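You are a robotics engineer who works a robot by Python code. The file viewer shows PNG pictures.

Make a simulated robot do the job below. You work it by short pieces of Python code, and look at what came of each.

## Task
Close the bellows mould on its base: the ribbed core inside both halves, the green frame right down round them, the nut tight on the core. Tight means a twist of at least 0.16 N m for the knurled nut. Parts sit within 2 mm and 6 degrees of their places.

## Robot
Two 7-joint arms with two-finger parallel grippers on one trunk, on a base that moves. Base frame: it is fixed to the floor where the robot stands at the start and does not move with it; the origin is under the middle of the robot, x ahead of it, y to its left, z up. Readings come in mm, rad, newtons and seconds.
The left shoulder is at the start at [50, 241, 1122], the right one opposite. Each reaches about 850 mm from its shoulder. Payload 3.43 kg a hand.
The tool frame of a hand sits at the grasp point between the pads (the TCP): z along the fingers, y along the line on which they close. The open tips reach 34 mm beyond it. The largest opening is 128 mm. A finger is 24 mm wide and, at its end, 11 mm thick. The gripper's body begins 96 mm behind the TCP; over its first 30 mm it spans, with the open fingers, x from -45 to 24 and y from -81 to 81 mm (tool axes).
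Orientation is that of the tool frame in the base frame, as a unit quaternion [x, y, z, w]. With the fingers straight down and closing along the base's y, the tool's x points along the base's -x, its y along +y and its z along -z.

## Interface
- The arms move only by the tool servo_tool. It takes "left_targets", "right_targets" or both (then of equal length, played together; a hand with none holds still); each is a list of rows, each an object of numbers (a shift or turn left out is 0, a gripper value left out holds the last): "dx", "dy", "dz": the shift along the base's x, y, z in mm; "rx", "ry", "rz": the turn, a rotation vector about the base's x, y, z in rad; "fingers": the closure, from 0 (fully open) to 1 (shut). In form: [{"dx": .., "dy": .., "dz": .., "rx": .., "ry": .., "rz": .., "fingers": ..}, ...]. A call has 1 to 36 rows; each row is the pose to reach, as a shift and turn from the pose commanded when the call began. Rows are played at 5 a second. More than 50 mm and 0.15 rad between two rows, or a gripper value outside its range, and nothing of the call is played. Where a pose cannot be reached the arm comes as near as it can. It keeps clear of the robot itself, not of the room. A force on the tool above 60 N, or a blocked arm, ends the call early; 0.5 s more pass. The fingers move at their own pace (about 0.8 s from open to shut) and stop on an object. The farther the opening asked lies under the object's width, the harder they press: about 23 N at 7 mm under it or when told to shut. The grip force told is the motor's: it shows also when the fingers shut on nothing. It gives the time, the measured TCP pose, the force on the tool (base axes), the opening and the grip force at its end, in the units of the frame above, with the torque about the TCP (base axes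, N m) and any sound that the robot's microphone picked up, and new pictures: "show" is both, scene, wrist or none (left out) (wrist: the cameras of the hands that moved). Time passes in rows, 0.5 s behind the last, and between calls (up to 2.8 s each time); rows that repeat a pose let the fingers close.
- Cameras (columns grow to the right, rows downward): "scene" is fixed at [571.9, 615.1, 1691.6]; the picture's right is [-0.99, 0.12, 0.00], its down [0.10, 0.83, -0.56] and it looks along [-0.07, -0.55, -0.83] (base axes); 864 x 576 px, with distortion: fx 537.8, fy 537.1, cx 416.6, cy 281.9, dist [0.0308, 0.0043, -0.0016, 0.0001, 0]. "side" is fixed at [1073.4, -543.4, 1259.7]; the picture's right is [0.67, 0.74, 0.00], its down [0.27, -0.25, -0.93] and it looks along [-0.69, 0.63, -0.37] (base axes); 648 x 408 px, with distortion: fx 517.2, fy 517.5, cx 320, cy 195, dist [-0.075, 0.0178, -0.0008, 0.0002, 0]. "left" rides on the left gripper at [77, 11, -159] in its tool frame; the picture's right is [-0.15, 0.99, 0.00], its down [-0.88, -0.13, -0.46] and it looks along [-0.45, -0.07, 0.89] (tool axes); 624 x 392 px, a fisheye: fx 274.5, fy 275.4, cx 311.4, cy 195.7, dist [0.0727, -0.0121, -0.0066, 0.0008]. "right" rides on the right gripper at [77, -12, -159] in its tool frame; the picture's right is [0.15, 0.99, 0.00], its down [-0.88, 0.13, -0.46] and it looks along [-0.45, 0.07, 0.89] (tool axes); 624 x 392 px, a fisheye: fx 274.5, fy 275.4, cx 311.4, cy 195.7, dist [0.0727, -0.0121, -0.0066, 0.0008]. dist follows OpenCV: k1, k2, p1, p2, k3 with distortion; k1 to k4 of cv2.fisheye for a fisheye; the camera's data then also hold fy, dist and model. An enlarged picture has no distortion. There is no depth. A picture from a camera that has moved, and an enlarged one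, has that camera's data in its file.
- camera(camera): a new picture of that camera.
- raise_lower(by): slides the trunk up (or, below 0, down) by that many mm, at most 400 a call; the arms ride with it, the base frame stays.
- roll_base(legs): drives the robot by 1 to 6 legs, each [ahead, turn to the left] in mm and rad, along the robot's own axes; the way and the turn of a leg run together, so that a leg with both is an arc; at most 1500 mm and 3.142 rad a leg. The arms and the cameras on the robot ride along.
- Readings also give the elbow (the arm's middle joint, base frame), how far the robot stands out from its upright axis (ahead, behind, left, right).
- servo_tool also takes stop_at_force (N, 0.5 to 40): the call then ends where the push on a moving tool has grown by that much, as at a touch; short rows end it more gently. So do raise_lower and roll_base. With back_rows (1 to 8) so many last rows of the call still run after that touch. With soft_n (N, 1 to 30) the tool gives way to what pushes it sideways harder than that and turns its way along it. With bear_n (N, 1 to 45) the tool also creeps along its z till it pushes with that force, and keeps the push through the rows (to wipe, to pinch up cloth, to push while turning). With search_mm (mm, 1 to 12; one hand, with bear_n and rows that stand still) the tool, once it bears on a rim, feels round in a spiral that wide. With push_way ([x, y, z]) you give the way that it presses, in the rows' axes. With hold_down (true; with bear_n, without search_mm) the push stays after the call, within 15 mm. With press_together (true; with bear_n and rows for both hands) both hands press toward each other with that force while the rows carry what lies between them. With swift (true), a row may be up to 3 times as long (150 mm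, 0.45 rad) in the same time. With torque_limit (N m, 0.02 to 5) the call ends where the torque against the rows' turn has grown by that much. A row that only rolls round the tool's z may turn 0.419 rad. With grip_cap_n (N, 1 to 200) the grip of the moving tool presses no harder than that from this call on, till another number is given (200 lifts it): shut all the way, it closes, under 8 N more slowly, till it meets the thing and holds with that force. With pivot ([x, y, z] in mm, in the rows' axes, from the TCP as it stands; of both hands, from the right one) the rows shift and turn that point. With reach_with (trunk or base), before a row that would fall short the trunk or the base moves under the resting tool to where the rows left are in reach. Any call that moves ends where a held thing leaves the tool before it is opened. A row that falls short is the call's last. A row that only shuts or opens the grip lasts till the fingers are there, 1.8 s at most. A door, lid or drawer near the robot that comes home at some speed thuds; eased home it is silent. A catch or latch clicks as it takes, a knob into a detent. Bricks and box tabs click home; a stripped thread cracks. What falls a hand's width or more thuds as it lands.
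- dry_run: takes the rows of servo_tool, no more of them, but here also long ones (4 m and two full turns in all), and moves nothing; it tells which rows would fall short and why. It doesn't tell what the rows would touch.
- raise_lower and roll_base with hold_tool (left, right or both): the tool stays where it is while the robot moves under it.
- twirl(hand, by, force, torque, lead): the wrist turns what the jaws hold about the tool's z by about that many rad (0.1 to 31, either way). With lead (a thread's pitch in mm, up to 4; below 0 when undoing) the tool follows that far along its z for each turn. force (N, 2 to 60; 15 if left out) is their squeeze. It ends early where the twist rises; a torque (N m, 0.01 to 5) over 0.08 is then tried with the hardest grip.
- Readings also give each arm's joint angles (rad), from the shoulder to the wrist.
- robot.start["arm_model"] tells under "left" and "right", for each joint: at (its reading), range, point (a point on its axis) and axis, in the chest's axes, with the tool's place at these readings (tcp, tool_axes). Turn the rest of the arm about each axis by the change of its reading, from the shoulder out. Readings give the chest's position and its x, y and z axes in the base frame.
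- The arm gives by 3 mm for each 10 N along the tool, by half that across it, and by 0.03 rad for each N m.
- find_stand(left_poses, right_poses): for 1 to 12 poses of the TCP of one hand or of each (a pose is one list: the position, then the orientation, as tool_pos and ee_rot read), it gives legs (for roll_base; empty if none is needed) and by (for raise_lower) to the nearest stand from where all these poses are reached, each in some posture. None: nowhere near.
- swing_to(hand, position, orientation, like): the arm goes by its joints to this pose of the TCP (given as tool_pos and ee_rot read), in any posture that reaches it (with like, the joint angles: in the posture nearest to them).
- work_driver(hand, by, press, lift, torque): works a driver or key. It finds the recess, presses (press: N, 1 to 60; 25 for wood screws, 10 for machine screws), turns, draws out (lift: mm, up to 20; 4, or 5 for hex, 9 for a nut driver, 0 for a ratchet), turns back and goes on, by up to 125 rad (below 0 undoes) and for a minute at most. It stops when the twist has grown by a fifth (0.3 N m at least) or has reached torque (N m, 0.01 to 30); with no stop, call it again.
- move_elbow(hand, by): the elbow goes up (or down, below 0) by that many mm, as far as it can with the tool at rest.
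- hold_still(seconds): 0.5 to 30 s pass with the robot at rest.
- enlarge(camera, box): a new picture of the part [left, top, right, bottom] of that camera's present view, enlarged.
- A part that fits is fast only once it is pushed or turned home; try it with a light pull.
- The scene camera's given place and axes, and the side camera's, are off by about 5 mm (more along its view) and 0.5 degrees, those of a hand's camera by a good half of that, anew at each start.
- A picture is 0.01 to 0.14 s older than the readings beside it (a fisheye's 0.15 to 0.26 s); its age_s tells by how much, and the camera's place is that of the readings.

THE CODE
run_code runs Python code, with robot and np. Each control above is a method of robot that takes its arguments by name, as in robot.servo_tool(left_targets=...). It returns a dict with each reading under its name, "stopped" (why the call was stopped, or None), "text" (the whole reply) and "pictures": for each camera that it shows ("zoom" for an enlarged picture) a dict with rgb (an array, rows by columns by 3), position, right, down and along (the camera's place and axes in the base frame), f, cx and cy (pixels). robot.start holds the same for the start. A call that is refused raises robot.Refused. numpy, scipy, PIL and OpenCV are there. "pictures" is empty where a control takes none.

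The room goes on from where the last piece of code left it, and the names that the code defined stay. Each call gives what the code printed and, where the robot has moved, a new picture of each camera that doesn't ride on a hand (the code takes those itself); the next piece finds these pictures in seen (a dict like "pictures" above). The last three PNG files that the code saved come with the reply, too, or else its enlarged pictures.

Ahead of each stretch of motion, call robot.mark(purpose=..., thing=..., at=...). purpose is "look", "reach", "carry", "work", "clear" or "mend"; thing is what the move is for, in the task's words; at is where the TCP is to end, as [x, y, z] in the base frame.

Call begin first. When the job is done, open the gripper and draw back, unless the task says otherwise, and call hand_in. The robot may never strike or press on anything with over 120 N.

Request:
begin()

```text
The code runs in /workdir/runs/start0.
t: 0.0
left_tool_pos: [324.7, 297.7, 1072.8]
left_ee_rot: [-0.001, 1.0, 0.0, 0.0]
left_contact_force: [-0.1, 0.0, 1.2]
left_torque: [0.0, 0.02, 0.0]
left_grip_width: 127.9
left_grasp_force: 0.0
left_joint angles: [-0.257, 2.087, 0.719, 2.107, -0.932, 1.639, -2.33]
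left_elbow: [107.2, 504.9, 1277.5]
right_tool_pos: [304.2, -22.2, 1153.8]
right_ee_rot: [0.0, 1.0, -0.001, 0.0]
right_contact_force: [1.1, -0.1, 0.1]
right_torque: [0.01, -0.04, 0.01]
right_grip_width: 128.0
right_grasp_force: 0.1
right_joint angles: [1.984, 0.206, -1.105, 1.71, -1.04, 2.011, -1.419]
right_elbow: [327.2, -288.0, 1254.3]
trunk travel left (down, up): [-293.0, 108.0]
robot x, y, heading: [-0.2, -2.1, 0.001]
stands out: [391.0, 280.0, 577.0, 349.0]
chest position: [-0.2, -0.3, 1122.7]
chest axes: [[1.0, 0.0, 0.0], [0.0, 1.0, 0.0], [0.0, 0.0, 1.0]]
at 0 s; pictures: scene, side
```

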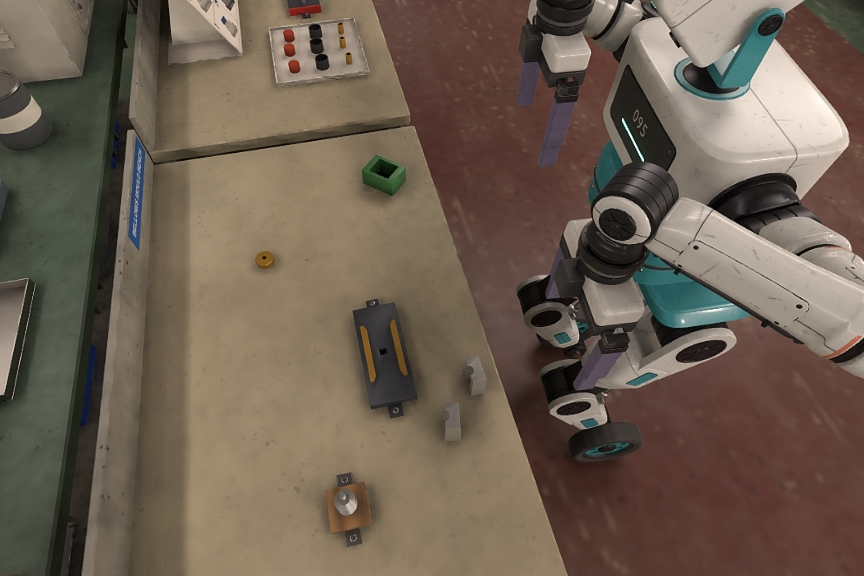

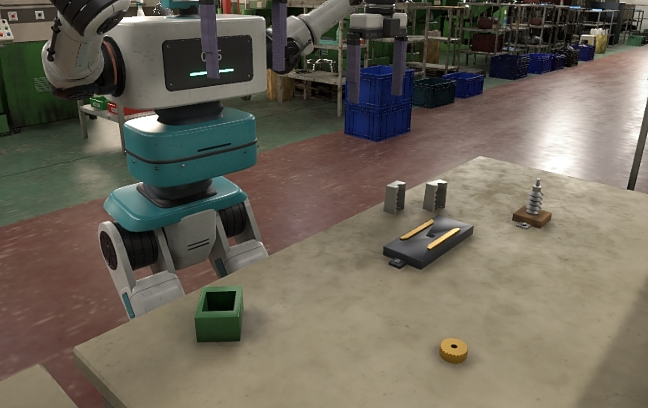

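```python
import cv2
from PIL import Image
print(robot.start.keys())
print(robot.start['arm_model'])
def sv(p,name):
    Image.fromarray(np.asarray(p['rgb']).astype(np.uint8)).save(name)
Z={}
def zoom(cam,box,name):
    r=robot.enlarge(camera=cam,box=box)
    p=r['pictures']['zoom']; Z[name]=p; sv(p,name+'.png')
    print(name,p['rgb'].shape,{k:v for k,v in p.items() if k!='rgb'})
    return p
zoom('scene',[335,290,505,450],'s_base')
zoom('side',[370,165,490,275],'d_base')
zoom('side',[495,165,570,240],'d_core')
```

```text
dict_keys(['stopped', 'text', 't', 'left_tool_pos', 'left_ee_rot', 'left_contact_force', 'left_torque', 'left_grip_width', 'left_grasp_force', 'left_joint angles', 'left_elbow', 'right_tool_pos', 'right_ee_rot', 'right_contact_force', 'right_torque', 'right_grip_width', 'right_grasp_force', 'right_joint angles', 'right_elbow', 'trunk travel left (down, up)', 'robot x, y, heading', 'stands out', 'chest position', 'chest axes', 'pictures', 'arm_model'])
{'left': {'at': [-0.25726, 2.08776, 0.71855, 2.10591, -0.93131, 1.63799, -2.32967], 'range': [[-1.15192, 2.96706], [-0.40143, 2.56563], [-2.56563, 2.56563], [0.03491, 2.51327], [-2.86234, 2.86234], [-2.00713, 2.00713], [-3.00197, 3.00197]], 'point': [[50.0, 176.8, 0.0], [50.0, 241.2, 0.0], [61.7, 322.0, 44.4], [106.5, 504.1, 155.4], [183.5, 446.3, 173.8], [323.7, 298.8, 187.6], [323.8, 298.8, 132.6]], 'axis': [[0.0, -1.0, 0.0], [0.9671, 0.0, -0.2545], [-0.1258, -0.8693, -0.478], [0.4701, 0.372, -0.8004], [-0.6873, 0.7232, -0.0675], [0.7248, 0.6889, 0.0003], [-0.0005, 0.0001, 1.0]], 'slides': [False, False, False, False, False, False, False], 'tcp': [323.8, 298.8, -48.4], 'tool_axes': [[-1.0, -0.0011, -0.0004], [-0.0011, 1.0, -0.0001], [0.0005, -0.0001, -1.0]]}, 'right': {'at': [1.98531, 0.20682, -1.10549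, 1.7099, -1.04039, 2.00992, -1.4193], 'range': [[-1.15192, 2.96706], [-0.40143, 2.56563], [-2.56563, 2.56563], [0.03491, 2.51327], [-2.86234, 2.86234], [-2.00713, 2.00713], [-3.00197, 3.00197]], 'point': [[50.0, -176.7, 0.0], [50.0, -241.1, 0.0], [133.3, -260.2, 36.7], [327.5, -287.3, 131.9], [332.0, -203.1, 181.9], [304.1, -20.6, 268.6], [304.1, -20.5, 213.6]], 'axis': [[0.0, -1.0, 0.0], [0.4027, 0.0, -0.9153], [0.8958, -0.2053, 0.3941], [-0.4442, -0.4392, 0.7809], [-0.1369, 0.8946, 0.4253], [-0.9885, -0.1514, 0.0003], [-0.0003, 0.0001, -1.0]], 'slides': [False, False, False, False, False, False, False], 'tcp': [304.0, -20.5, 32.6], 'tool_axes': [[-1.0, -0.0004, 0.0003], [-0.0004, 1.0, 0.0001], [-0.0003, 0.0001, -1.0]]}}
s_base (576, 864, 3) {'position': array([ 571.9,  615.1, 1691.6]), 'right': array([-0.9931,  0.1172,  0.    ]), 'down': array([ 0.0974,  0.8251, -0.5566]), 'along': array([-0.0652, -0.5528, -0.8308]), 'f': 1936.6, 'cx': 419.7, 'cy': -29.2, 'age_s': 0.077}
d_base (411, 648, 3) {'position': array([1073.4, -543.4, 1259.7]), 'right': array([0.6728, 0.7398, 0.    ]), 'down': array([ 0.2737, -0.249 , -0.929 ]), 'along': array([-0.6873,  0.6251, -0.37  ]), 'f': 1913.3, 'cx': -86.2, 'cy': 111.5, 'age_s': 0.091}
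d_core (411, 648, 3) {'position': array([1073.4, -543.4, 1259.7]), 'right': array([0.6728, 0.7398, 0.    ]), 'down': array([ 0.2737, -0.249 , -0.929 ]), 'along': array([-0.6873,  0.6251, -0.37  ]), 'f': 2783.8, 'cx': -835.8, 'cy': 163.3, 'age_s': 0.091}
at 0 s; pictures: s_base.png, d_base.png, d_core.png
```

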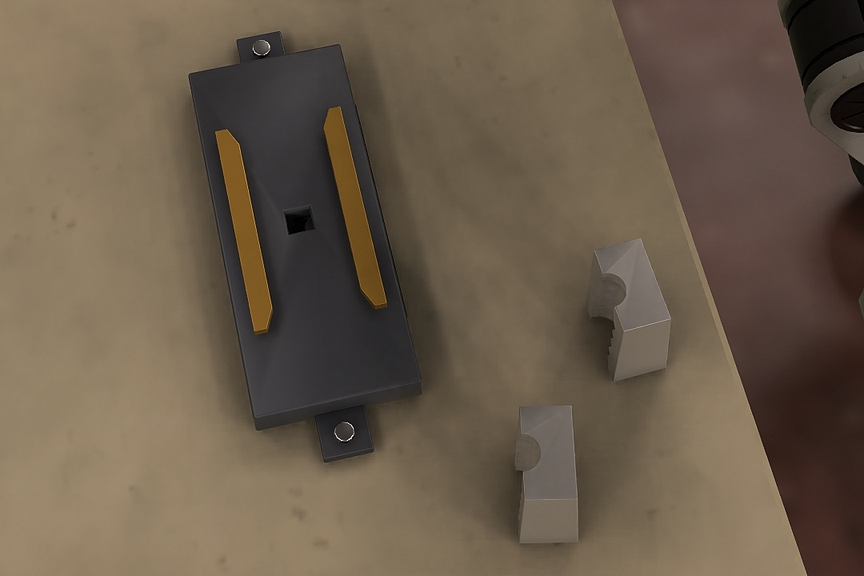

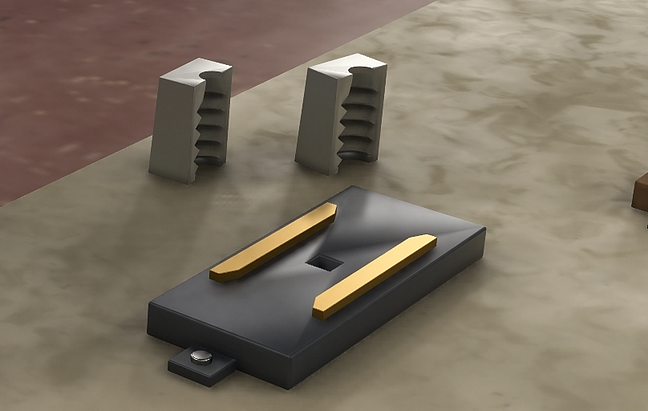

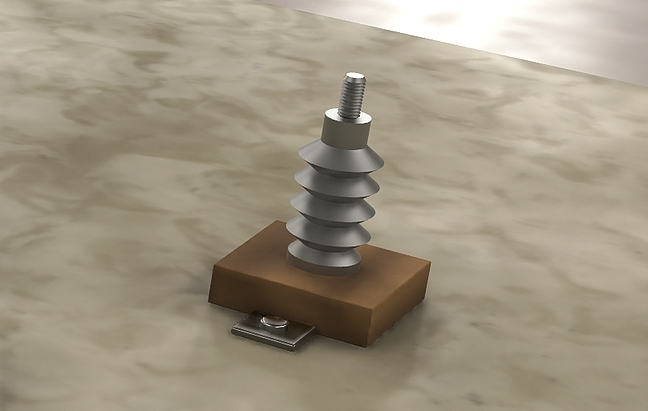

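```python
zoom('scene',[310,465,390,555],'s_core')
zoom('scene',[345,145,425,205],'s_frame')
zoom('side',[175,275,265,350],'d_frame')
```

```text
s_core (576, 864, 3) {'position': array([ 571.9,  615.1, 1691.6]), 'right': array([-0.9931,  0.1172,  0.    ]), 'down': array([ 0.0974,  0.8251, -0.5566]), 'along': array([-0.0652, -0.5528, -0.8308]), 'f': 3477.0, 'cx': 860.7, 'cy': -1181.7, 'age_s': 0.077}
s_frame (576, 864, 3) {'position': array([ 571.9,  615.1, 1691.6]), 'right': array([-0.9931,  0.1172,  0.    ]), 'down': array([ 0.0974,  0.8251, -0.5566]), 'along': array([-0.0652, -0.5528, -0.8308]), 'f': 5177.4, 'cx': 735.7, 'cy': 1315.6, 'age_s': 0.077}
d_frame (411, 648, 3) {'position': array([1073.4, -543.4, 1259.7]), 'right': array([0.6728, 0.7398, 0.    ]), 'down': array([ 0.2737, -0.249 , -0.929 ]), 'along': array([-0.6873,  0.6251, -0.37  ]), 'f': 2764.9, 'cx': 864.0, 'cy': -428.8, 'age_s': 0.091}
at 0 s; pictures: s_core.png, s_frame.png, d_frame.png
```

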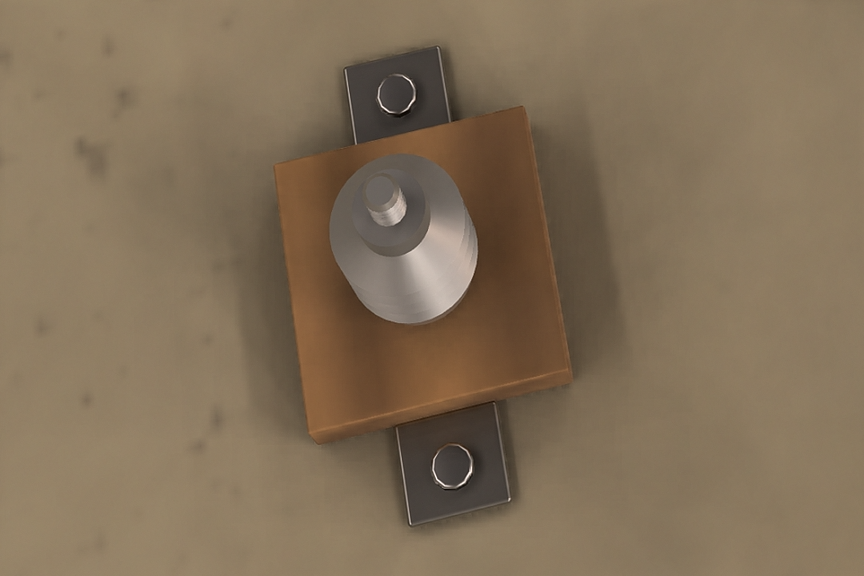

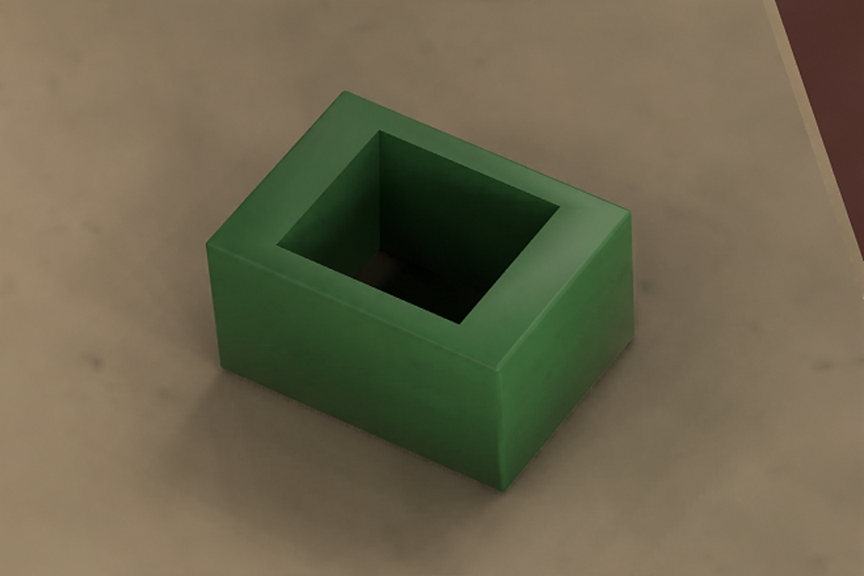

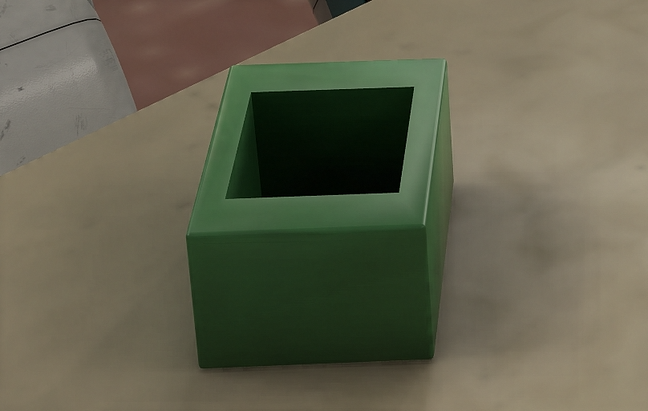

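```python
zoom('scene',[235,235,295,285],'s_nut')
zoom('side',[420,325,490,375],'d_nut')
zoom('side',[375,170,460,222],'d_halves')
```

```text
s_nut (576, 864, 3) {'position': array([ 571.9,  615.1, 1691.6]), 'right': array([-0.9931,  0.1172,  0.    ]), 'down': array([ 0.0974,  0.8251, -0.5566]), 'along': array([-0.0652, -0.5528, -0.8308]), 'f': 6192.6, 'cx': 2172.6, 'cy': 539.2, 'age_s': 0.077}
d_nut (411, 648, 3) {'position': array([1073.4, -543.4, 1259.7]), 'right': array([0.6728, 0.7398, 0.    ]), 'down': array([ 0.2737, -0.249 , -0.929 ]), 'along': array([-0.6873,  0.6251, -0.37  ]), 'f': 4069.0, 'cx': -752.9, 'cy': -1030.7, 'age_s': 0.091}
d_halves (411, 648, 3) {'position': array([1073.4, -543.4, 1259.7]), 'right': array([0.6728, 0.7398, 0.    ]), 'down': array([ 0.2737, -0.249 , -0.929 ]), 'along': array([-0.6873,  0.6251, -0.37  ]), 'f': 3907.6, 'cx': -416.1, 'cy': 197.3, 'age_s': 0.091}
at 0 s; pictures: s_nut.png, d_nut.png, d_halves.png
```

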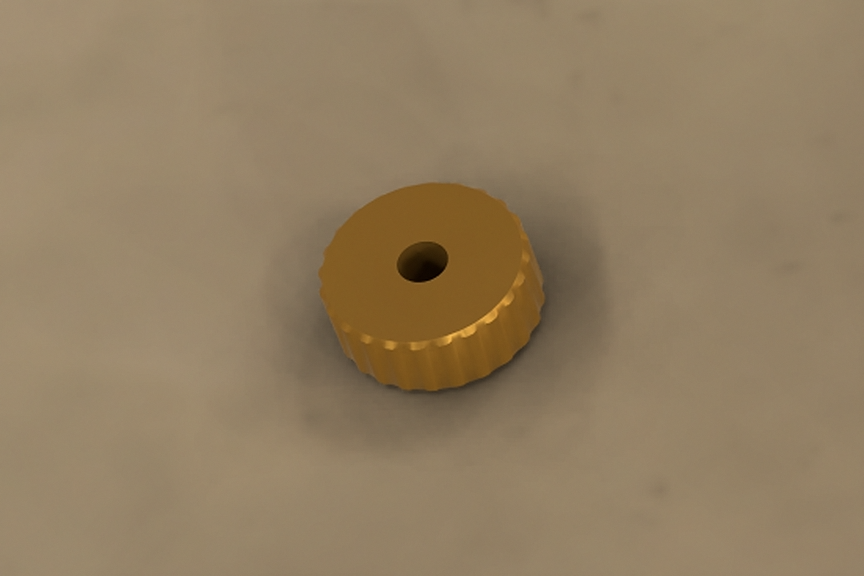

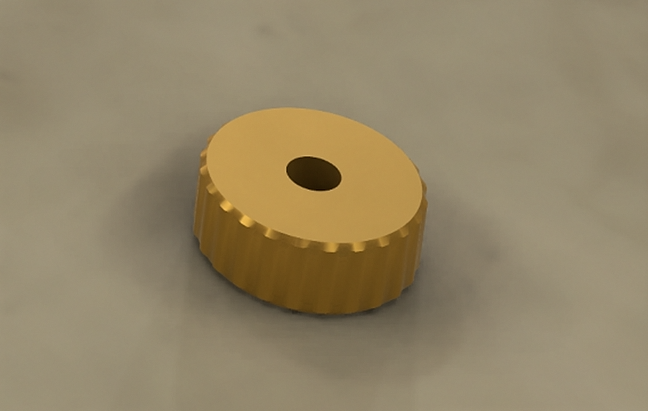

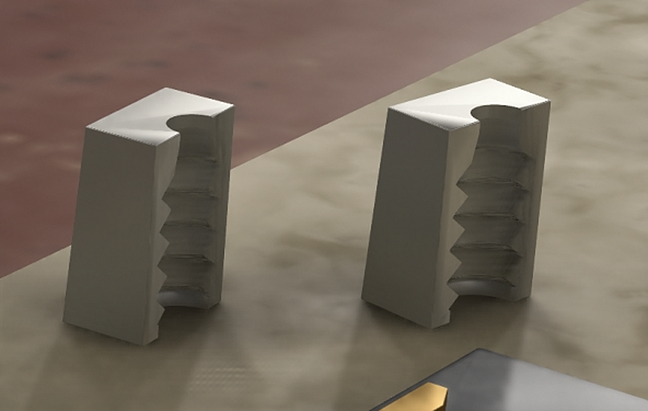

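```python
zoom('scene',[420,350,510,450],'s_halves')
zoom('scene',[345,310,425,390],'s_base2')
zoom('side',[378,208,480,272],'d_base2')
```

```text
s_halves (576, 864, 3) {'position': array([ 571.9,  615.1, 1691.6]), 'right': array([-0.9931,  0.1172,  0.    ]), 'down': array([ 0.0974,  0.8251, -0.5566]), 'along': array([-0.0652, -0.5528, -0.8308]), 'f': 3101.4, 'cx': 153.1, 'cy': -393.2, 'age_s': 0.077}
s_base2 (576, 864, 3) {'position': array([ 571.9,  615.1, 1691.6]), 'right': array([-0.9931,  0.1172,  0.    ]), 'down': array([ 0.0974,  0.8251, -0.5566]), 'along': array([-0.0652, -0.5528, -0.8308]), 'f': 3867.2, 'cx': 659.1, 'cy': -202.3, 'age_s': 0.077}
d_base2 (411, 648, 3) {'position': array([1073.4, -543.4, 1259.7]), 'right': array([0.6728, 0.7398, 0.    ]), 'down': array([ 0.2737, -0.249 , -0.929 ]), 'along': array([-0.6873,  0.6251, -0.37  ]), 'f': 3240.4, 'cx': -363.6, 'cy': -79.0, 'age_s': 0.091}
at 0 s; pictures: s_halves.png, s_base2.png, d_base2.png
```

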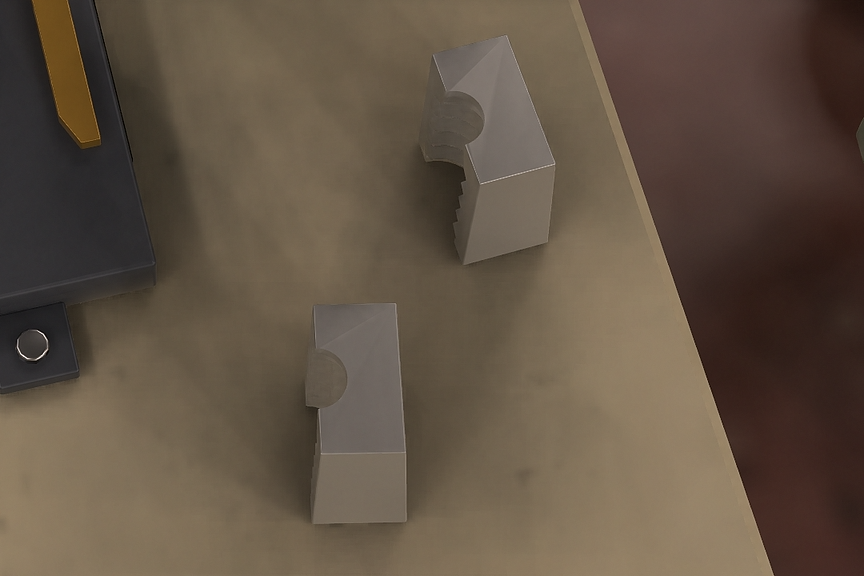

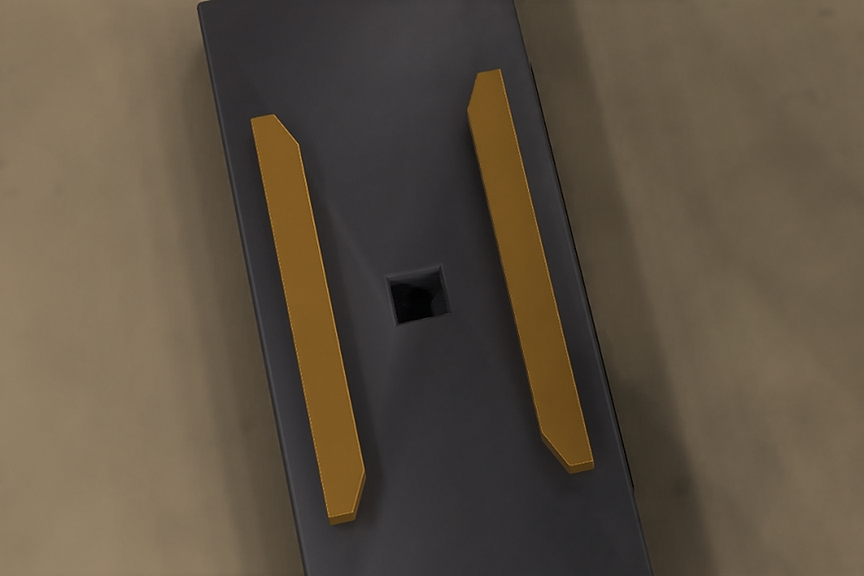

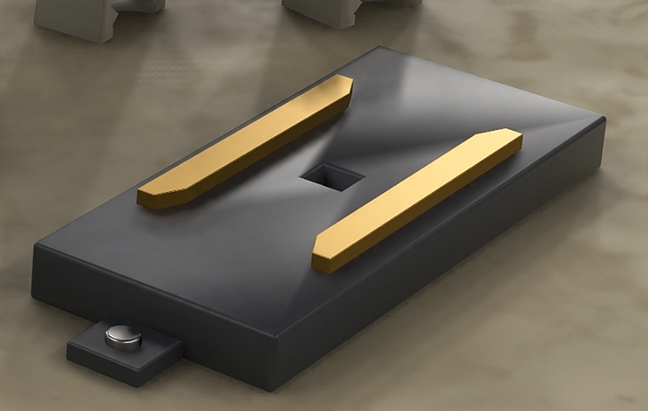

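```python
np.set_printoptions(precision=1,suppress=True,linewidth=150)
def ray(p,u,v):
    if isinstance(p,str): p=Z[p]
    d=np.array(p['along'])+np.array(p['right'])*(u-p['cx'])/p['f']+np.array(p['down'])*(v-p['cy'])/p['f']
    return np.array(p['position'],float),d/np.linalg.norm(d)
def tri(*obs):
    A=np.zeros((3,3));b=np.zeros(3);R=[]
    for n,u,v in obs:
        o,d=ray(n,u,v);M=np.eye(3)-np.outer(d,d);A+=M;b+=M@o;R.append((o,M))
    x=np.linalg.solve(A,b)
    return x,[round(float(np.linalg.norm(M@(x-o))),1) for o,M in R]
def onz(n,u,v,z):
    o,d=ray(n,u,v);return o+d*(z-o[2])/d[2]
def proj(p,X):
    if isinstance(p,str): p=Z[p]
    d=np.array(X,float)-p['position'];z=d@p['along']
    return np.array([p['cx']+p['f']*(d@p['right'])/z,p['cy']+p['f']*(d@p['down'])/z])
C={
'base near(-y) +x':(('s_base',189,73),('d_base2',278,338)),
'base -y -x':(('s_base',340,44),('d_base2',34,245)),
'base +y -x':(('s_base',421,381),('d_base2',380,45)),
'base +y +x':(('s_base',254,418),('d_base2',606,117)),
'hole -y+x':(('s_base2',386,275),('d_base2',341,192)),
'hole -y-x':(('s_base2',443,264),('d_base2',299,177)),
'hole +y-x':(('s_base2',451,314),('d_base2',324,162)),
'hole +y+x':(('s_base2',396,326),('d_base2',366,176)),
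'bolt':(('s_base',261,47),('d_base2',123,333)),
'coretop':(('s_core',380.5,191),('d_core',355,75)),
'blk1':(('s_core',275,165),('d_core',373,309)),
'blk2':(('s_core',524,106),('d_core',214,264)),
'blk3':(('s_core',571,370),('d_core',277,220)),
'blk4':(('s_core',309,433),('d_core',431,262)),
'nut':(('s_nut',422.5,261.5),('d_nut',314,173.5)),
'fr1':(('s_frame',345,91),('d_frame',187,236)),
'fr2':(('s_frame',631,210),('d_frame',231,65)),
'fr3':(('s_frame',499,371),('d_frame',447,59)),
'fr4':(('s_frame',206,244),('d_frame',425,228)),
'fi1':(('s_frame',380,130),('d_frame',225,199)),
'fi2':(('s_frame',560,207),('d_frame',251,92)),
'fi3':(('s_frame',460,324),('d_frame',414,87)),
'fi4':(('s_frame',276,245),('d_frame',399,193)),
'fb4':(('s_frame',221,367),('d_frame',434,359)),
'hA1':(('s_halves',433,56),('d_halves',156,146)),
'hA2':(('s_halves',507,36),('d_halves',85,127)),
'hA3':(('s_halves',555,164),('d_halves',167,88)),
'hA4':(('s_halves',480,184),('d_halves',235,105)),
'hB1':(('s_halves',314,305),('d_halves',449,130)),
'hB2':(('s_halves',396,304),('d_halves',388,108)),
'hB3':(('s_halves',405,452),('d_halves',491,79)),
'hB4':(('s_halves',321,453),('d_halves',551,100)),
}
T={}
for k,o in C.items():
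    T[k],e=tri(*o);print(k,T[k],e)
```

```text
base near(-y) +x [628.1  94.5 837.6] [1.9, 1.9]
base -y -x [549.6  86.2 837.9] [1.9, 1.9]
base +y -x [530.4 274.3 837.4] [0.9, 0.9]
base +y +x [608.5 282.6 836.4] [1.3, 1.3]
hole -y+x [586.6 178.2 837.6] [1.6, 1.6]
hole -y-x [572.5 176.9 837.7] [1.5, 1.5]
hole +y-x [571.6 190.6 837.7] [1.7, 1.7]
hole +y+x [585.3 192.2 837.6] [1.6, 1.6]
bolt [590.1  77.8 829.5] [2.4, 2.4]
coretop [653.7 433.8 909.3] [0.4, 0.4]
blk1 [686.  407.4 833.3] [0.6, 0.6]
blk2 [626.9 401.  833.9] [0.5, 0.5]
blk3 [620.6 460.6 833.3] [0.2, 0.2]
blk4 [680.1 466.6 832.7] [0.3, 0.3]
nut [793.2 -49.9 833.8] [3.9, 3.9]
fr1 [ 553.5 -286.1  863.1] [4.0, 4.0]
fr2 [ 492.8 -239.2  863.6] [3.4, 3.4]
fr3 [ 526.9 -193.9  862.4] [3.2, 3.2]
fr4 [ 588.  -241.2  862.3] [3.9, 3.9]
fi1 [ 546.6 -271.8  863.6] [3.9, 3.9]
fi2 [ 508.4 -242.2  863.7] [3.7, 3.7]
fi3 [ 534.  -208.7  863.2] [3.5, 3.5]
fi4 [ 572.5 -238.3  863.1] [3.9, 3.9]
fb4 [ 587.8 -241.   823.6] [3.9, 3.9]
hA1 [445.9 238.2 880. ] [0.8, 0.8]
hA2 [423.7 234.5 880.2] [0.8, 0.8]
hA3 [417.9 275.5 880.2] [0.3, 0.3]
hA4 [439.8 278.9 880.2] [0.4, 0.4]
hB1 [490.9 308.2 879.6] [0.5, 0.5]
hB2 [468.6 310.5 879.3] [0.5, 0.5]
hB3 [473.2 351.8 879.2] [0.1, 0.1]
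hB4 [495.3 349.4 879.4] [0.3, 0.3]
at 0 s; pictures: none, as the robot has not moved
```

```python
def cam(c,name):
    r=robot.camera(camera=c);p=r['pictures'][c];Z[name]=p;sv(p,name+'.png')
    print(name,{k:v for k,v in p.items() if k!='rgb'});return r
np.set_printoptions(precision=4,suppress=True,linewidth=150)
r=cam('left','L0');r=cam('right','R0')
print(r['text'])
```

```text
L0 {'position': array([ 246.1,  309.5, 1232.6]), 'right': array([0.1457, 0.9893, 0.0005]), 'down': array([ 0.88  , -0.1298,  0.457 ]), 'along': array([ 0.4522, -0.0662, -0.8894]), 'f': 274.5, 'cx': 311.4, 'cy': 195.7, 'fy': 275.4, 'dist': array([ 0.0727, -0.0121, -0.0066,  0.0008]), 'model': 'fisheye', 'age_s': 0.214}
R0 {'position': array([ 227.2,  -32.8, 1313.6]), 'right': array([-0.1463,  0.9893,  0.0006]), 'down': array([0.8807, 0.1301, 0.4554]), 'along': array([ 0.4504,  0.0672, -0.8903]), 'f': 274.5, 'cx': 311.4, 'cy': 195.7, 'fy': 275.4, 'dist': array([ 0.0727, -0.0121, -0.0066,  0.0008]), 'model': 'fisheye', 'age_s': 0.181}
taken
at 0 s; pictures: L0.png, R0.png
```

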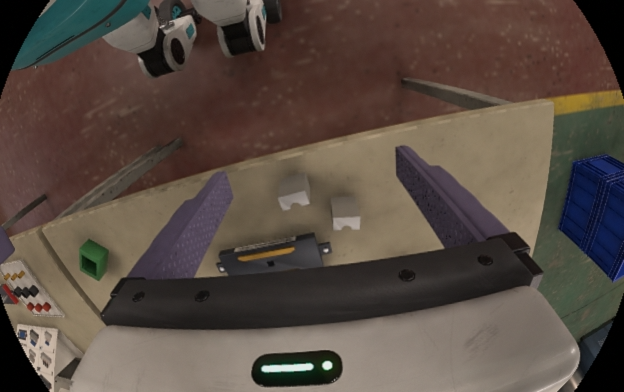

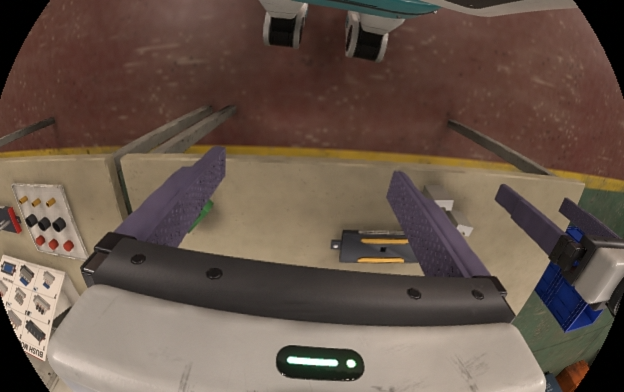

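```python
zoom('left',[210,215,340,290],'L0_base')
zoom('left',[265,165,375,240],'L0_halves')
zoom('right',[325,215,425,280],'R0_base')
```

```text
L0_base (624, 624, 3) {'position': array([ 246.1,  309.5, 1232.6]), 'right': array([0.1457, 0.9893, 0.0005]), 'down': array([ 0.88  , -0.1298,  0.457 ]), 'along': array([ 0.4522, -0.0662, -0.8894]), 'f': 1238.2, 'cx': 490.5, 'cy': 41.0, 'age_s': 0.214}
L0_halves (624, 624, 3) {'position': array([ 246.1,  309.5, 1232.6]), 'right': array([0.1457, 0.9893, 0.0005]), 'down': array([ 0.88  , -0.1298,  0.457 ]), 'along': array([ 0.4522, -0.0662, -0.8894]), 'f': 1528.1, 'cx': 262.0, 'cy': 272.9, 'age_s': 0.214}
R0_base (624, 624, 3) {'position': array([ 227.2,  -32.8, 1313.6]), 'right': array([-0.1463,  0.9893,  0.0006]), 'down': array([0.8807, 0.1301, 0.4554]), 'along': array([ 0.4504,  0.0672, -0.8903]), 'f': 1576.4, 'cx': -78.4, 'cy': -3.0, 'age_s': 0.181}
at 0 s; pictures: L0_base.png, L0_halves.png, R0_base.png
```

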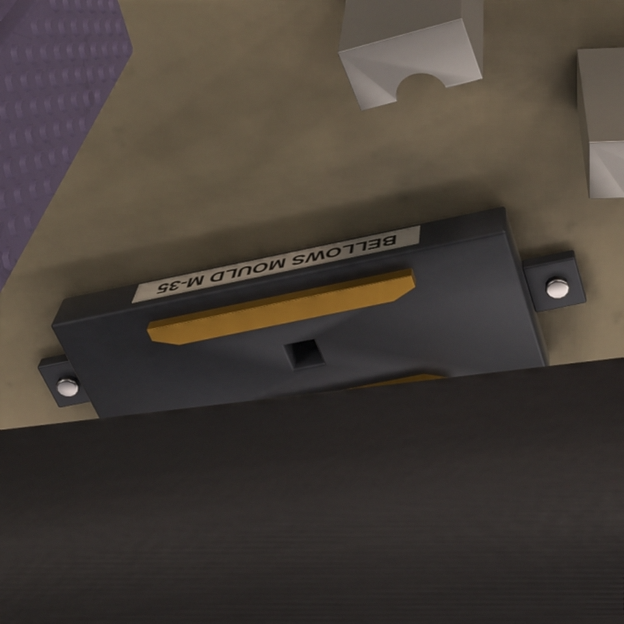

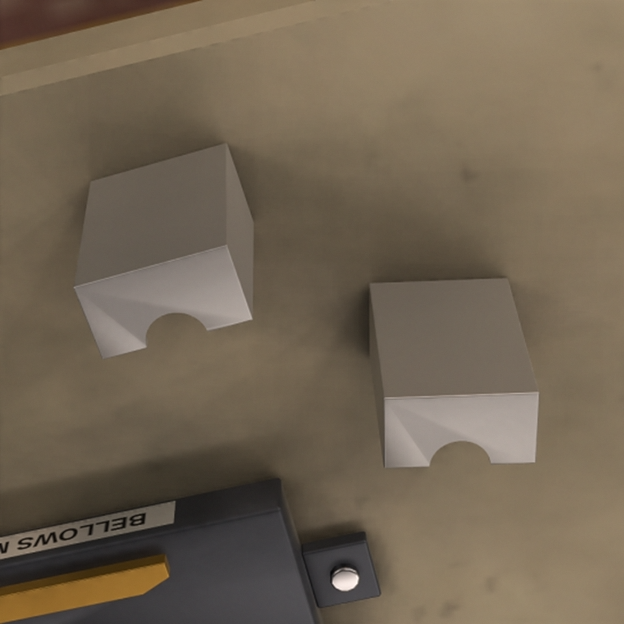

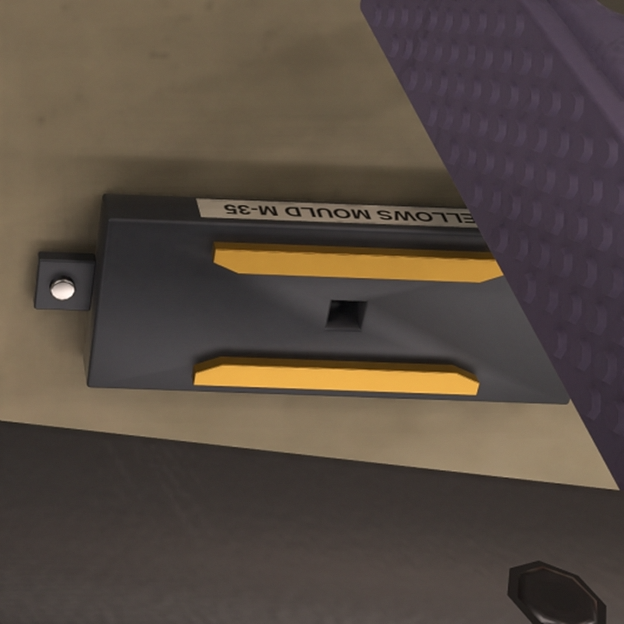

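```python
zoom('scene',[100,125,180,260],'s_sign')
zoom('side',[335,25,420,115],'d_lf')
zoom('side',[190,10,300,90],'d_rf')
```

```text
s_sign (576, 864, 3) {'position': array([ 571.9,  615.1, 1691.6]), 'right': array([-0.9931,  0.1172,  0.    ]), 'down': array([ 0.0974,  0.8251, -0.5566]), 'along': array([-0.0652, -0.5528, -0.8308]), 'f': 2312.3, 'cx': 1609.2, 'cy': 668.0, 'age_s': 0.077}
d_lf (411, 648, 3) {'position': array([1073.4, -543.4, 1259.7]), 'right': array([0.6728, 0.7398, 0.    ]), 'down': array([ 0.2737, -0.249 , -0.929 ]), 'along': array([-0.6873,  0.6251, -0.37  ]), 'f': 2320.7, 'cx': 63.6, 'cy': 770.0, 'age_s': 0.091}
d_rf (411, 648, 3) {'position': array([1073.4, -543.4, 1259.7]), 'right': array([0.6728, 0.7398, 0.    ]), 'down': array([ 0.2737, -0.249 , -0.929 ]), 'along': array([-0.6873,  0.6251, -0.37  ]), 'f': 2586.2, 'cx': 703.6, 'cy': 936.9, 'age_s': 0.091}
at 0 s; pictures: s_sign.png, d_lf.png, d_rf.png
```

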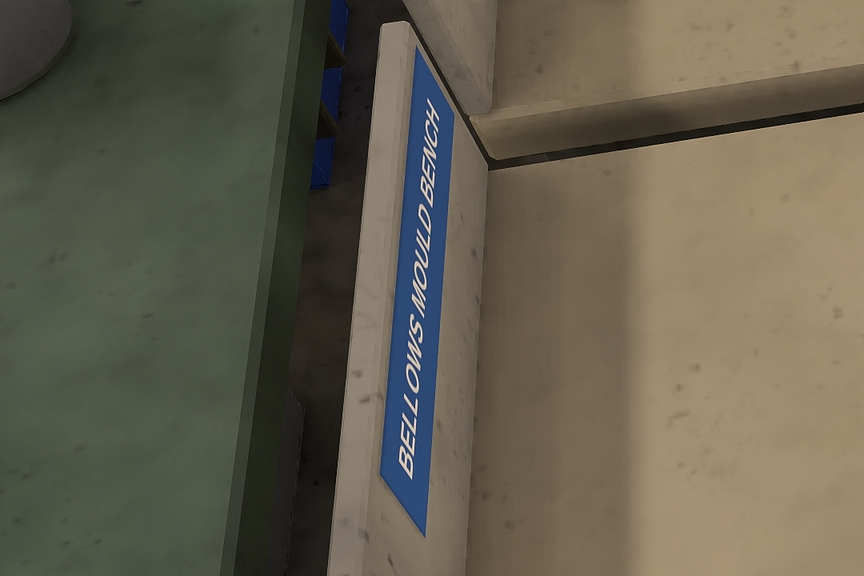

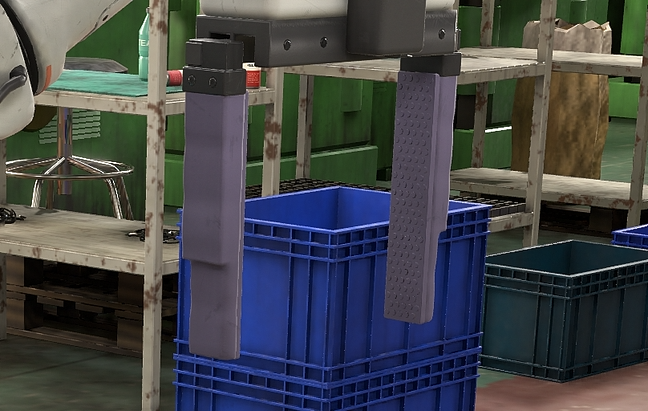

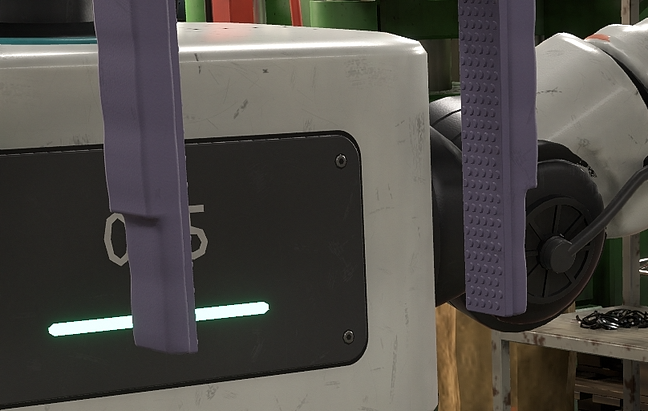

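```python
zoom('scene',[500,55,590,180],'s_rf')
zoom('scene',[535,240,640,405],'s_lf')
zoom('left',[180,120,450,290],'L0_f')
```

```text
s_rf (576, 864, 3) {'position': array([ 571.9,  615.1, 1691.6]), 'right': array([-0.9931,  0.1172,  0.    ]), 'down': array([ 0.0974,  0.8251, -0.5566]), 'along': array([-0.0652, -0.5528, -0.8308]), 'f': 2501.6, 'cx': -161.8, 'cy': 1047.7, 'age_s': 0.077}
s_lf (576, 864, 3) {'position': array([ 571.9,  615.1, 1691.6]), 'right': array([-0.9931,  0.1172,  0.    ]), 'down': array([ 0.0974,  0.8251, -0.5566]), 'along': array([-0.0652, -0.5528, -0.8308]), 'f': 1879.0, 'cx': -162.5, 'cy': 146.1, 'age_s': 0.077}
L0_f (624, 624, 3) {'position': array([ 246.1,  309.5, 1232.6]), 'right': array([0.1457, 0.9893, 0.0005]), 'down': array([ 0.88  , -0.1298,  0.457 ]), 'along': array([ 0.4522, -0.0662, -0.8894]), 'f': 573.1, 'cx': 302.2, 'cy': 289.1, 'age_s': 0.214}
at 0 s; pictures: s_rf.png, s_lf.png, L0_f.png
```

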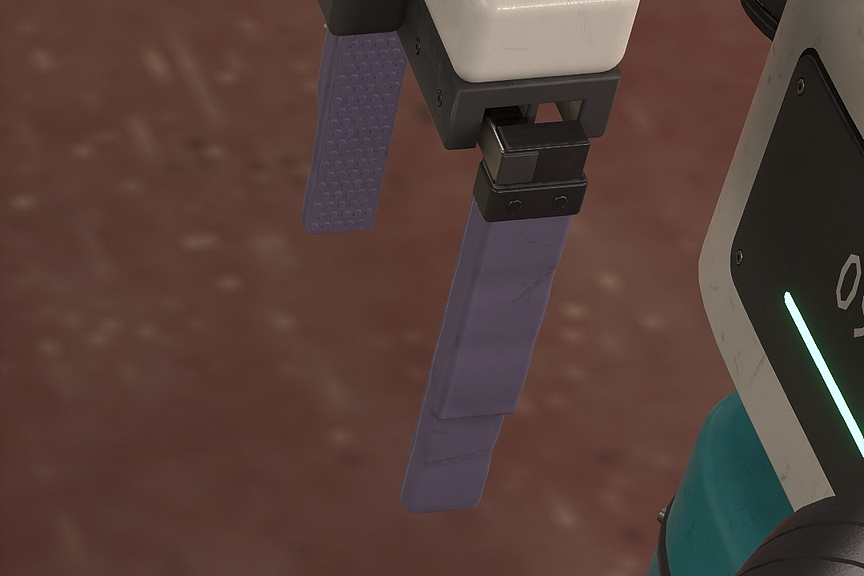

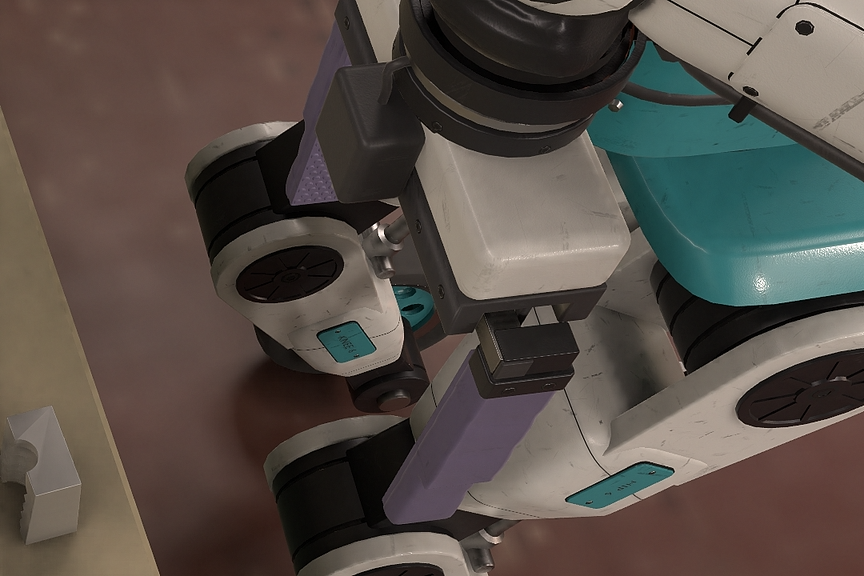

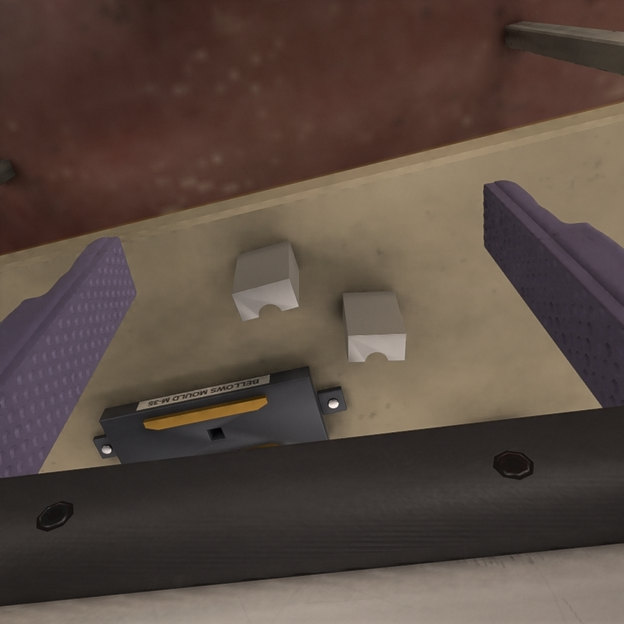

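```python
from scipy.spatial.transform import Rotation as Rot
from scipy.optimize import least_squares
zoom('right',[180,120,450,290],'R0_f')
def camof(n): return {'s':'scene','d':'side','L':'left','R':'right'}[n[0]]
CAMS=['scene','side','left','right']
CAL={c:np.zeros(6) for c in CAMS}
def cpose(n,cal=None):
    p=Z[n];c=(cal or CAL)[camof(n)]
    R=np.array([p['right'],p['down'],p['along']],float).T
    U,_,V=np.linalg.svd(R);R=U@V
    return np.array(p['position'],float)+R@c[:3],R@Rot.from_rotvec(c[3:]*1e-3).as_matrix()
def ray(n,u,v):
    p=Z[n];o,R=cpose(n);d=R@np.array([(u-p['cx'])/p['f'],(v-p['cy'])/p['f'],1]);return o,d/np.linalg.norm(d)
def proj(n,X,cal=None):
    p=Z[n];o,R=cpose(n,cal);d=(np.array(X,float)-o)@R
    return np.stack([p['cx']+p['f']*d[...,0]/d[...,2],p['cy']+p['f']*d[...,1]/d[...,2]],-1)
S0=robot.start
def toolpt(r,h,x): return np.array(r[h+'_tool_pos'])+Rot.from_quat(r[h+'_ee_rot']).apply(x)
CTRL=[('d_lf',402.5,320,toolpt(S0,'left',[0,64,34]),1.2),('d_rf',489.5,313.5,toolpt(S0,'right',[0,64,34]),1.2),
('s_rf',340.5,230.5,toolpt(S0,'right',[0,-64,34]),1.2),('L0_f',128,266,toolpt(S0,'left',[0,-64,34]),0.7),('L0_f',484.5,216,toolpt(S0,'left',[0,64,34]),0.7)]
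for n,u,v,X,s in CTRL: print(n,u,v,proj(n,X))
O={k:list(v) for k,v in C.items()}
O['hA1']+=[('L0_halves',105,358),('L0_base',362,110)]
O['hA2']+=[('L0_halves',75,288),('L0_base',339,53)]
O['hA3']+=[('L0_halves',227,246),('L0_base',462,19)]
O['hA4']+=[('L0_halves',252,320),('L0_base',482,78)]
O['hB1']+=[('L0_halves',386,467)]
O['hB2']+=[('L0_halves',385,398)]
O['hB3']+=[('L0_halves',538,393)]
O['hB4']+=[('L0_halves',535,462)]
O['bolt']+=[('L0_base',68,388),('R0_base',62.5,290)]
O['bolt2']=[('s_base',344,431.5),('s_halves',32.5,344.5),('L0_base',558,289),('L0_halves',345,580)]
O['base -y -x']+=[('L0_base',53,324),('R0_base',100,221)]
O['base +y -x']+=[('L0_base',507,231)]
O['base near(-y) +x']+=[('R0_base',88,387)]
O['hole -y+x']+=[('L0_base',292,372),('R0_base',325,330)]
O['hole -y-x']+=[('L0_base',284,343),('R0_base',329,298)]
O['hole +y-x']+=[('L0_base',317,337),('R0_base',365,299)]
O['hole +y+x']+=[('L0_base',326,365),('R0_base',362,331)]
O['rail -x -y']=[('s_base2',501,69),('d_base2',137,190),('L0_base',147,328),('R0_base',214,249)]
O['rail -x +y']=[('s_base2',594,461),('d_base2',339,74),('L0_base',413,275)]
O['rail +x -y']=[('s_base2',251,118),('d_base2',329,259),('R0_base',194,385)]
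O['rail +x +y']=[('s_base2',328,517),('d_base2',522,134),('R0_base',477,395)]
O['hAb2']=[('L0_halves',91,182),('d_halves',63,321)]
O['hAb3']=[('L0_halves',227,144),('s_halves',548,242)]
O['hBb2']=[('L0_halves',370,283),('d_halves',361,299)]
O['hBb3']=[('L0_halves',508,279),('s_halves',407,521)]
O['hAb1']=[('d_halves',142,347),('s_halves',419,146)]
PL={'base':[k for k in O if k.startswith('base') or k.startswith('hole')],'rail':[k for k in O if k.startswith('rail')],
'htop':[a+b for a in('hA','hB') for b in '1234'],'table':['hAb2','hAb3','hBb2','hBb3','hAb1','fb4'],'ftop':['fr1','fr2','fr3','fr4','fi1','fi2','fi3','fi4'],'blk':['blk1','blk2','blk3','blk4'],'bolt':['bolt','bolt2']}
PLZ={}
def BA(verbose=True):
    global CAL,T,PZ
    keys=list(O);pk=list(PL)
    X0=np.array([tri(*O[k])[0] for k in keys])
    x0=np.r_[np.concatenate([CAL[c] for c in CAMS]),[np.mean([X0[keys.index(k)][2] for k in PL[q]]) for q in pk],X0.ravel()]
    byimg={}
    for i,k in enumerate(keys):
        for n,u,v in O[k]: byimg.setdefault(n,[]).append((i,u,v))
    def un(x): return {c:x[6*i:6*i+6] for i,c in enumerate(CAMS)},x[24:24+len(pk)],x[24+len(pk):].reshape(-1,3)
    def f(x):
        cal,pz,X=un(x);r=[]
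        for c in CAMS: r+=list(cal[c]/(np.array([4,4,7,7,7,7]) if c in('scene','side') else np.array([2,2,3.5,4,4,4])))
        for n,l in byimg.items():
            a=np.array(l);s=np.hypot(1.2,Z[n]['f']*(0.0007 if n[0] in'LR' else 0.0002))
            r+=list(((proj(n,X[a[:,0].astype(int)],cal)-a[:,1:])/s).ravel())
        for n,u,v,P,s in CTRL:
            r+=list((proj(n,P,cal)-[u,v])*np.linalg.norm(P-Z[n]['position'])/Z[n]['f']/s)
        for j,q in enumerate(pk):
            r+=[(X[keys.index(k)][2]-pz[j])/0.3 for k in PL[q]]
            if q in PLZ: r.append((pz[j]-PLZ[q][0])/PLZ[q][1])
        return np.array(r)
    s=least_squares(f,x0,loss='soft_l1');CAL,pz,X=un(s.x);T=dict(zip(keys,X));PZ=dict(zip(pk,pz))
    cov=np.linalg.inv(s.jac.T@s.jac);sd=np.sqrt(np.diag(cov))[24+len(pk):].reshape(-1,3)
    np.set_printoptions(precision=1,suppress=True,linewidth=170)
    print('cost',s.cost,len(s.fun)-len(x0),CAL,{k:round(v,1) for k,v in PZ.items()})
    if verbose:
        for i,k in enumerate(keys): print(k,T[k],sd[i],[np.round(proj(n,T[k])-[u,v],1).tolist() for n,u,v in O[k]])
        for n,u,v,X,s in CTRL: print(n,proj(n,X)-[u,v])
BA()
```

```text
R0_f (624, 624, 3) {'position': array([ 227.2,  -32.8, 1313.6]), 'right': array([-0.1463,  0.9893,  0.0006]), 'down': array([0.8807, 0.1301, 0.4554]), 'along': array([ 0.4504,  0.0672, -0.8903]), 'f': 573.1, 'cx': 302.2, 'cy': 289.1, 'age_s': 0.181}
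d_lf 402.5 320 [394.6002 320.5232]
d_rf 489.5 313.5 [472.2053 318.8396]
s_rf 340.5 230.5 [360.2662 233.2006]
L0_f 128 266 [131.0419 263.6639]
L0_f 484.5 216 [478.7921 215.3793]
cost 29.908115657491617 151 {'scene': array([ 1.9, -2.2,  2. , -0.6,  2.4,  9.4]), 'side': array([-0.3,  3.1, -1.6,  1. , -1.7, -7.9]), 'left': array([-0.4, -0.6,  2.7,  1.1, -1.7,  0.7]), 'right': array([ 1.2, -0.6, -0.1,  1.4,  0.8,  2.2])} {'base': np.float64(837.2), 'rail': np.float64(842.5), 'htop': np.float64(879.2), 'table': np.float64(819.8), 'ftop': np.float64(859.3), 'blk': np.float64(835.4), 'bolt': np.float64(828.4)}
base near(-y) +x [626.   93.1 837.1] [1.4 1.2 1.4] [[-0.8, 1.0], [-0.8, -0.7], [-0.5, 0.9]]
base -y -x [547.4  84.7 837. ] [1.2 1.2 1.3] [[-1.1, -0.4], [-0.0, -0.4], [-1.3, 1.1], [6.4, -1.1]]
base +y -x [528.5 273.1 837.2] [1.1 0.9 1.3] [[0.3, 0.6], [-0.1, 0.2], [-0.4, 0.4]]
base +y +x [606.9 280.7 837.1] [1.3 1.1 1.4] [[0.2, -0.3], [0.3, -0.2]]
hole -y+x [584.7 176.5 837.3] [1.2 1.  1.3] [[-0.8, -0.1], [-0.3, 0.0], [2.0, -1.7], [-0.9, -0.8]]
hole -y-x [570.4 175.3 837.1] [1.2 1.  1.3] [[-0.1, 0.2], [-0.8, 0.4], [-0.6, 0.6], [1.8, 0.6]]
hole +y-x [569.5 189.  837.1] [1.2 1.  1.3] [[1.1, -0.1], [0.1, 1.0], [-1.1, 0.9], [1.8, 1.7]]
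hole +y+x [583.4 190.6 837.3] [1.2 1.  1.3] [[-0.2, 0.0], [0.0, 0.3], [0.8, -1.1], [-0.9, -0.4]]
bolt [587.6  76.4 828.5] [1.3 1.2 1.4] [[0.4, 0.1], [0.2, 0.2], [0.2, -0.6], [-0.7, 0.4]]
coretop [652.5 431.1 911.1] [1.4 1.2 1.4] [[0.2, -0.1], [0.4, 0.1]]
blk1 [685.  404.6 835.4] [1.6 1.2 1.5] [[-0.3, 0.2], [-0.5, 0.1]]
blk2 [625.8 398.7 835.4] [1.4 1.1 1.5] [[-0.0, 0.1], [-0.2, 0.3]]
blk3 [619.6 458.  835.4] [1.4 1.2 1.5] [[-0.7, 0.3], [-1.4, -0.4]]
blk4 [679.2 463.6 835.3] [1.6 1.3 1.5] [[-0.0, -0.1], [0.1, -0.3]]
nut [791.1 -52.7 833.8] [2.  1.8 1.5] [[0.2, -0.1], [0.2, 0.0]]
fr1 [ 548.3 -287.9  859.1] [1.6 2.1 1.3] [[-0.2, -0.8], [0.2, -0.5]]
fr2 [ 487.6 -240.7  859.4] [1.4 1.9 1.3] [[0.2, 0.0], [0.1, 0.2]]
fr3 [ 522.3 -195.2  859.2] [1.4 1.8 1.3] [[-0.8, 0.2], [-0.5, -1.2]]
fr4 [ 583.6 -242.8  859.1] [1.6 2.  1.3] [[-0.5, -0.4], [-0.1, -0.8]]
fi1 [ 541.4 -273.5  859.4] [1.5 2.1 1.3] [[0.3, 0.2], [0.1, 0.4]]
fi2 [ 503.2 -243.7  859.4] [1.4 1.9 1.3] [[0.6, -0.2], [0.4, 0.9]]
fi3 [ 529.3 -210.2  859.4] [1.4 1.9 1.3] [[0.1, 0.4], [-0.1, 0.4]]
fi4 [ 567.8 -240.   859.4] [1.5 2.  1.3] [[0.4, 0.2], [0.1, 0.5]]
fb4 [ 583.5 -242.6  819.9] [1.6 2.  1.4] [[-0.1, 0.9], [-0.4, 0.1]]
hA1 [443.4 237.2 879.2] [0.8 0.8 1.2] [[0.3, -0.5], [0.5, -0.2], [-0.7, 0.1], [0.8, -0.0]]
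hA2 [421.4 233.7 879.2] [0.8 0.8 1.2] [[-0.3, -0.4], [1.6, -0.2], [-0.3, -0.9], [-0.3, -0.5]]
hA3 [415.5 274.6 879.2] [0.8 0.8 1.2] [[-0.1, 0.2], [-0.4, -0.1], [-0.0, 0.0], [0.1, 0.2]]
hA4 [437.5 277.8 879.3] [0.8 0.8 1.2] [[-0.1, -0.2], [-0.3, 0.5], [0.1, -0.7], [0.5, 0.6]]
hB1 [488.9 307.1 879.3] [1.  0.9 1.2] [[0.5, 0.4], [0.3, 0.3], [-0.9, 0.3]]
hB2 [466.6 309.4 879.2] [0.9 0.8 1.2] [[0.2, -0.2], [0.8, -0.5], [-0.5, -0.2]]
hB3 [471.3 350.4 879.2] [0.9 0.9 1.2] [[-0.0, 0.0], [-0.5, -0.1], [0.4, 0.5]]
hB4 [493.5 348.  879.3] [1.  0.9 1.2] [[0.4, 0.4], [-0.3, 0.8], [-0.1, 0.8]]
bolt2 [566.5 289.  828.3] [1.2 0.9 1.4] [[0.3, -0.3], [-0.1, -0.4], [0.4, 0.6], [0.7, -0.3]]
rail -x -y [550.7 125.  842.3] [1.2 1.  1.3] [[-0.3, -0.5], [-0.2, -0.6], [0.5, 0.6], [0.5, -0.4]]
rail -x +y [540.  234.5 842.5] [1.1 0.9 1.3] [[-0.5, 0.9], [-1.4, -0.1], [-0.3, 0.3]]
rail +x -y [614.  131.3 842.5] [1.3 1.1 1.3] [[0.6, 0.0], [0.9, 0.1], [-1.1, -0.4]]
rail +x +y [603.3 240.4 842.5] [1.3 1.  1.3] [[0.8, -0.0], [1.0, 0.2], [-0.9, -0.3]]
hAb2 [417.6 232.8 819.9] [0.9 0.9 1.3] [[0.3, -0.0], [-0.2, 0.4]]
hAb3 [411.3 274.  819.9] [0.9 0.8 1.4] [[0.1, -1.0], [-0.6, -0.0]]
hBb2 [462.8 309.6 819.8] [1.  0.9 1.3] [[-0.1, 0.1], [0.0, -0.3]]
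hBb3 [467.1 351.  819.9] [1.  0.9 1.4] [[-0.3, -0.9], [-0.5, 0.2]]
hAb1 [443.4 237.8 819.5] [1.  1.3 1.4] [[2.8, -1.1], [0.6, -2.9]]
d_lf [-0.4 -0. ]
d_rf [-6.8 -1. ]
s_rf [1.7 1.2]
L0_f [ 3.  -0.2]
L0_f [-1.2  0.7]
at 0 s; pictures: R0_f.png
```

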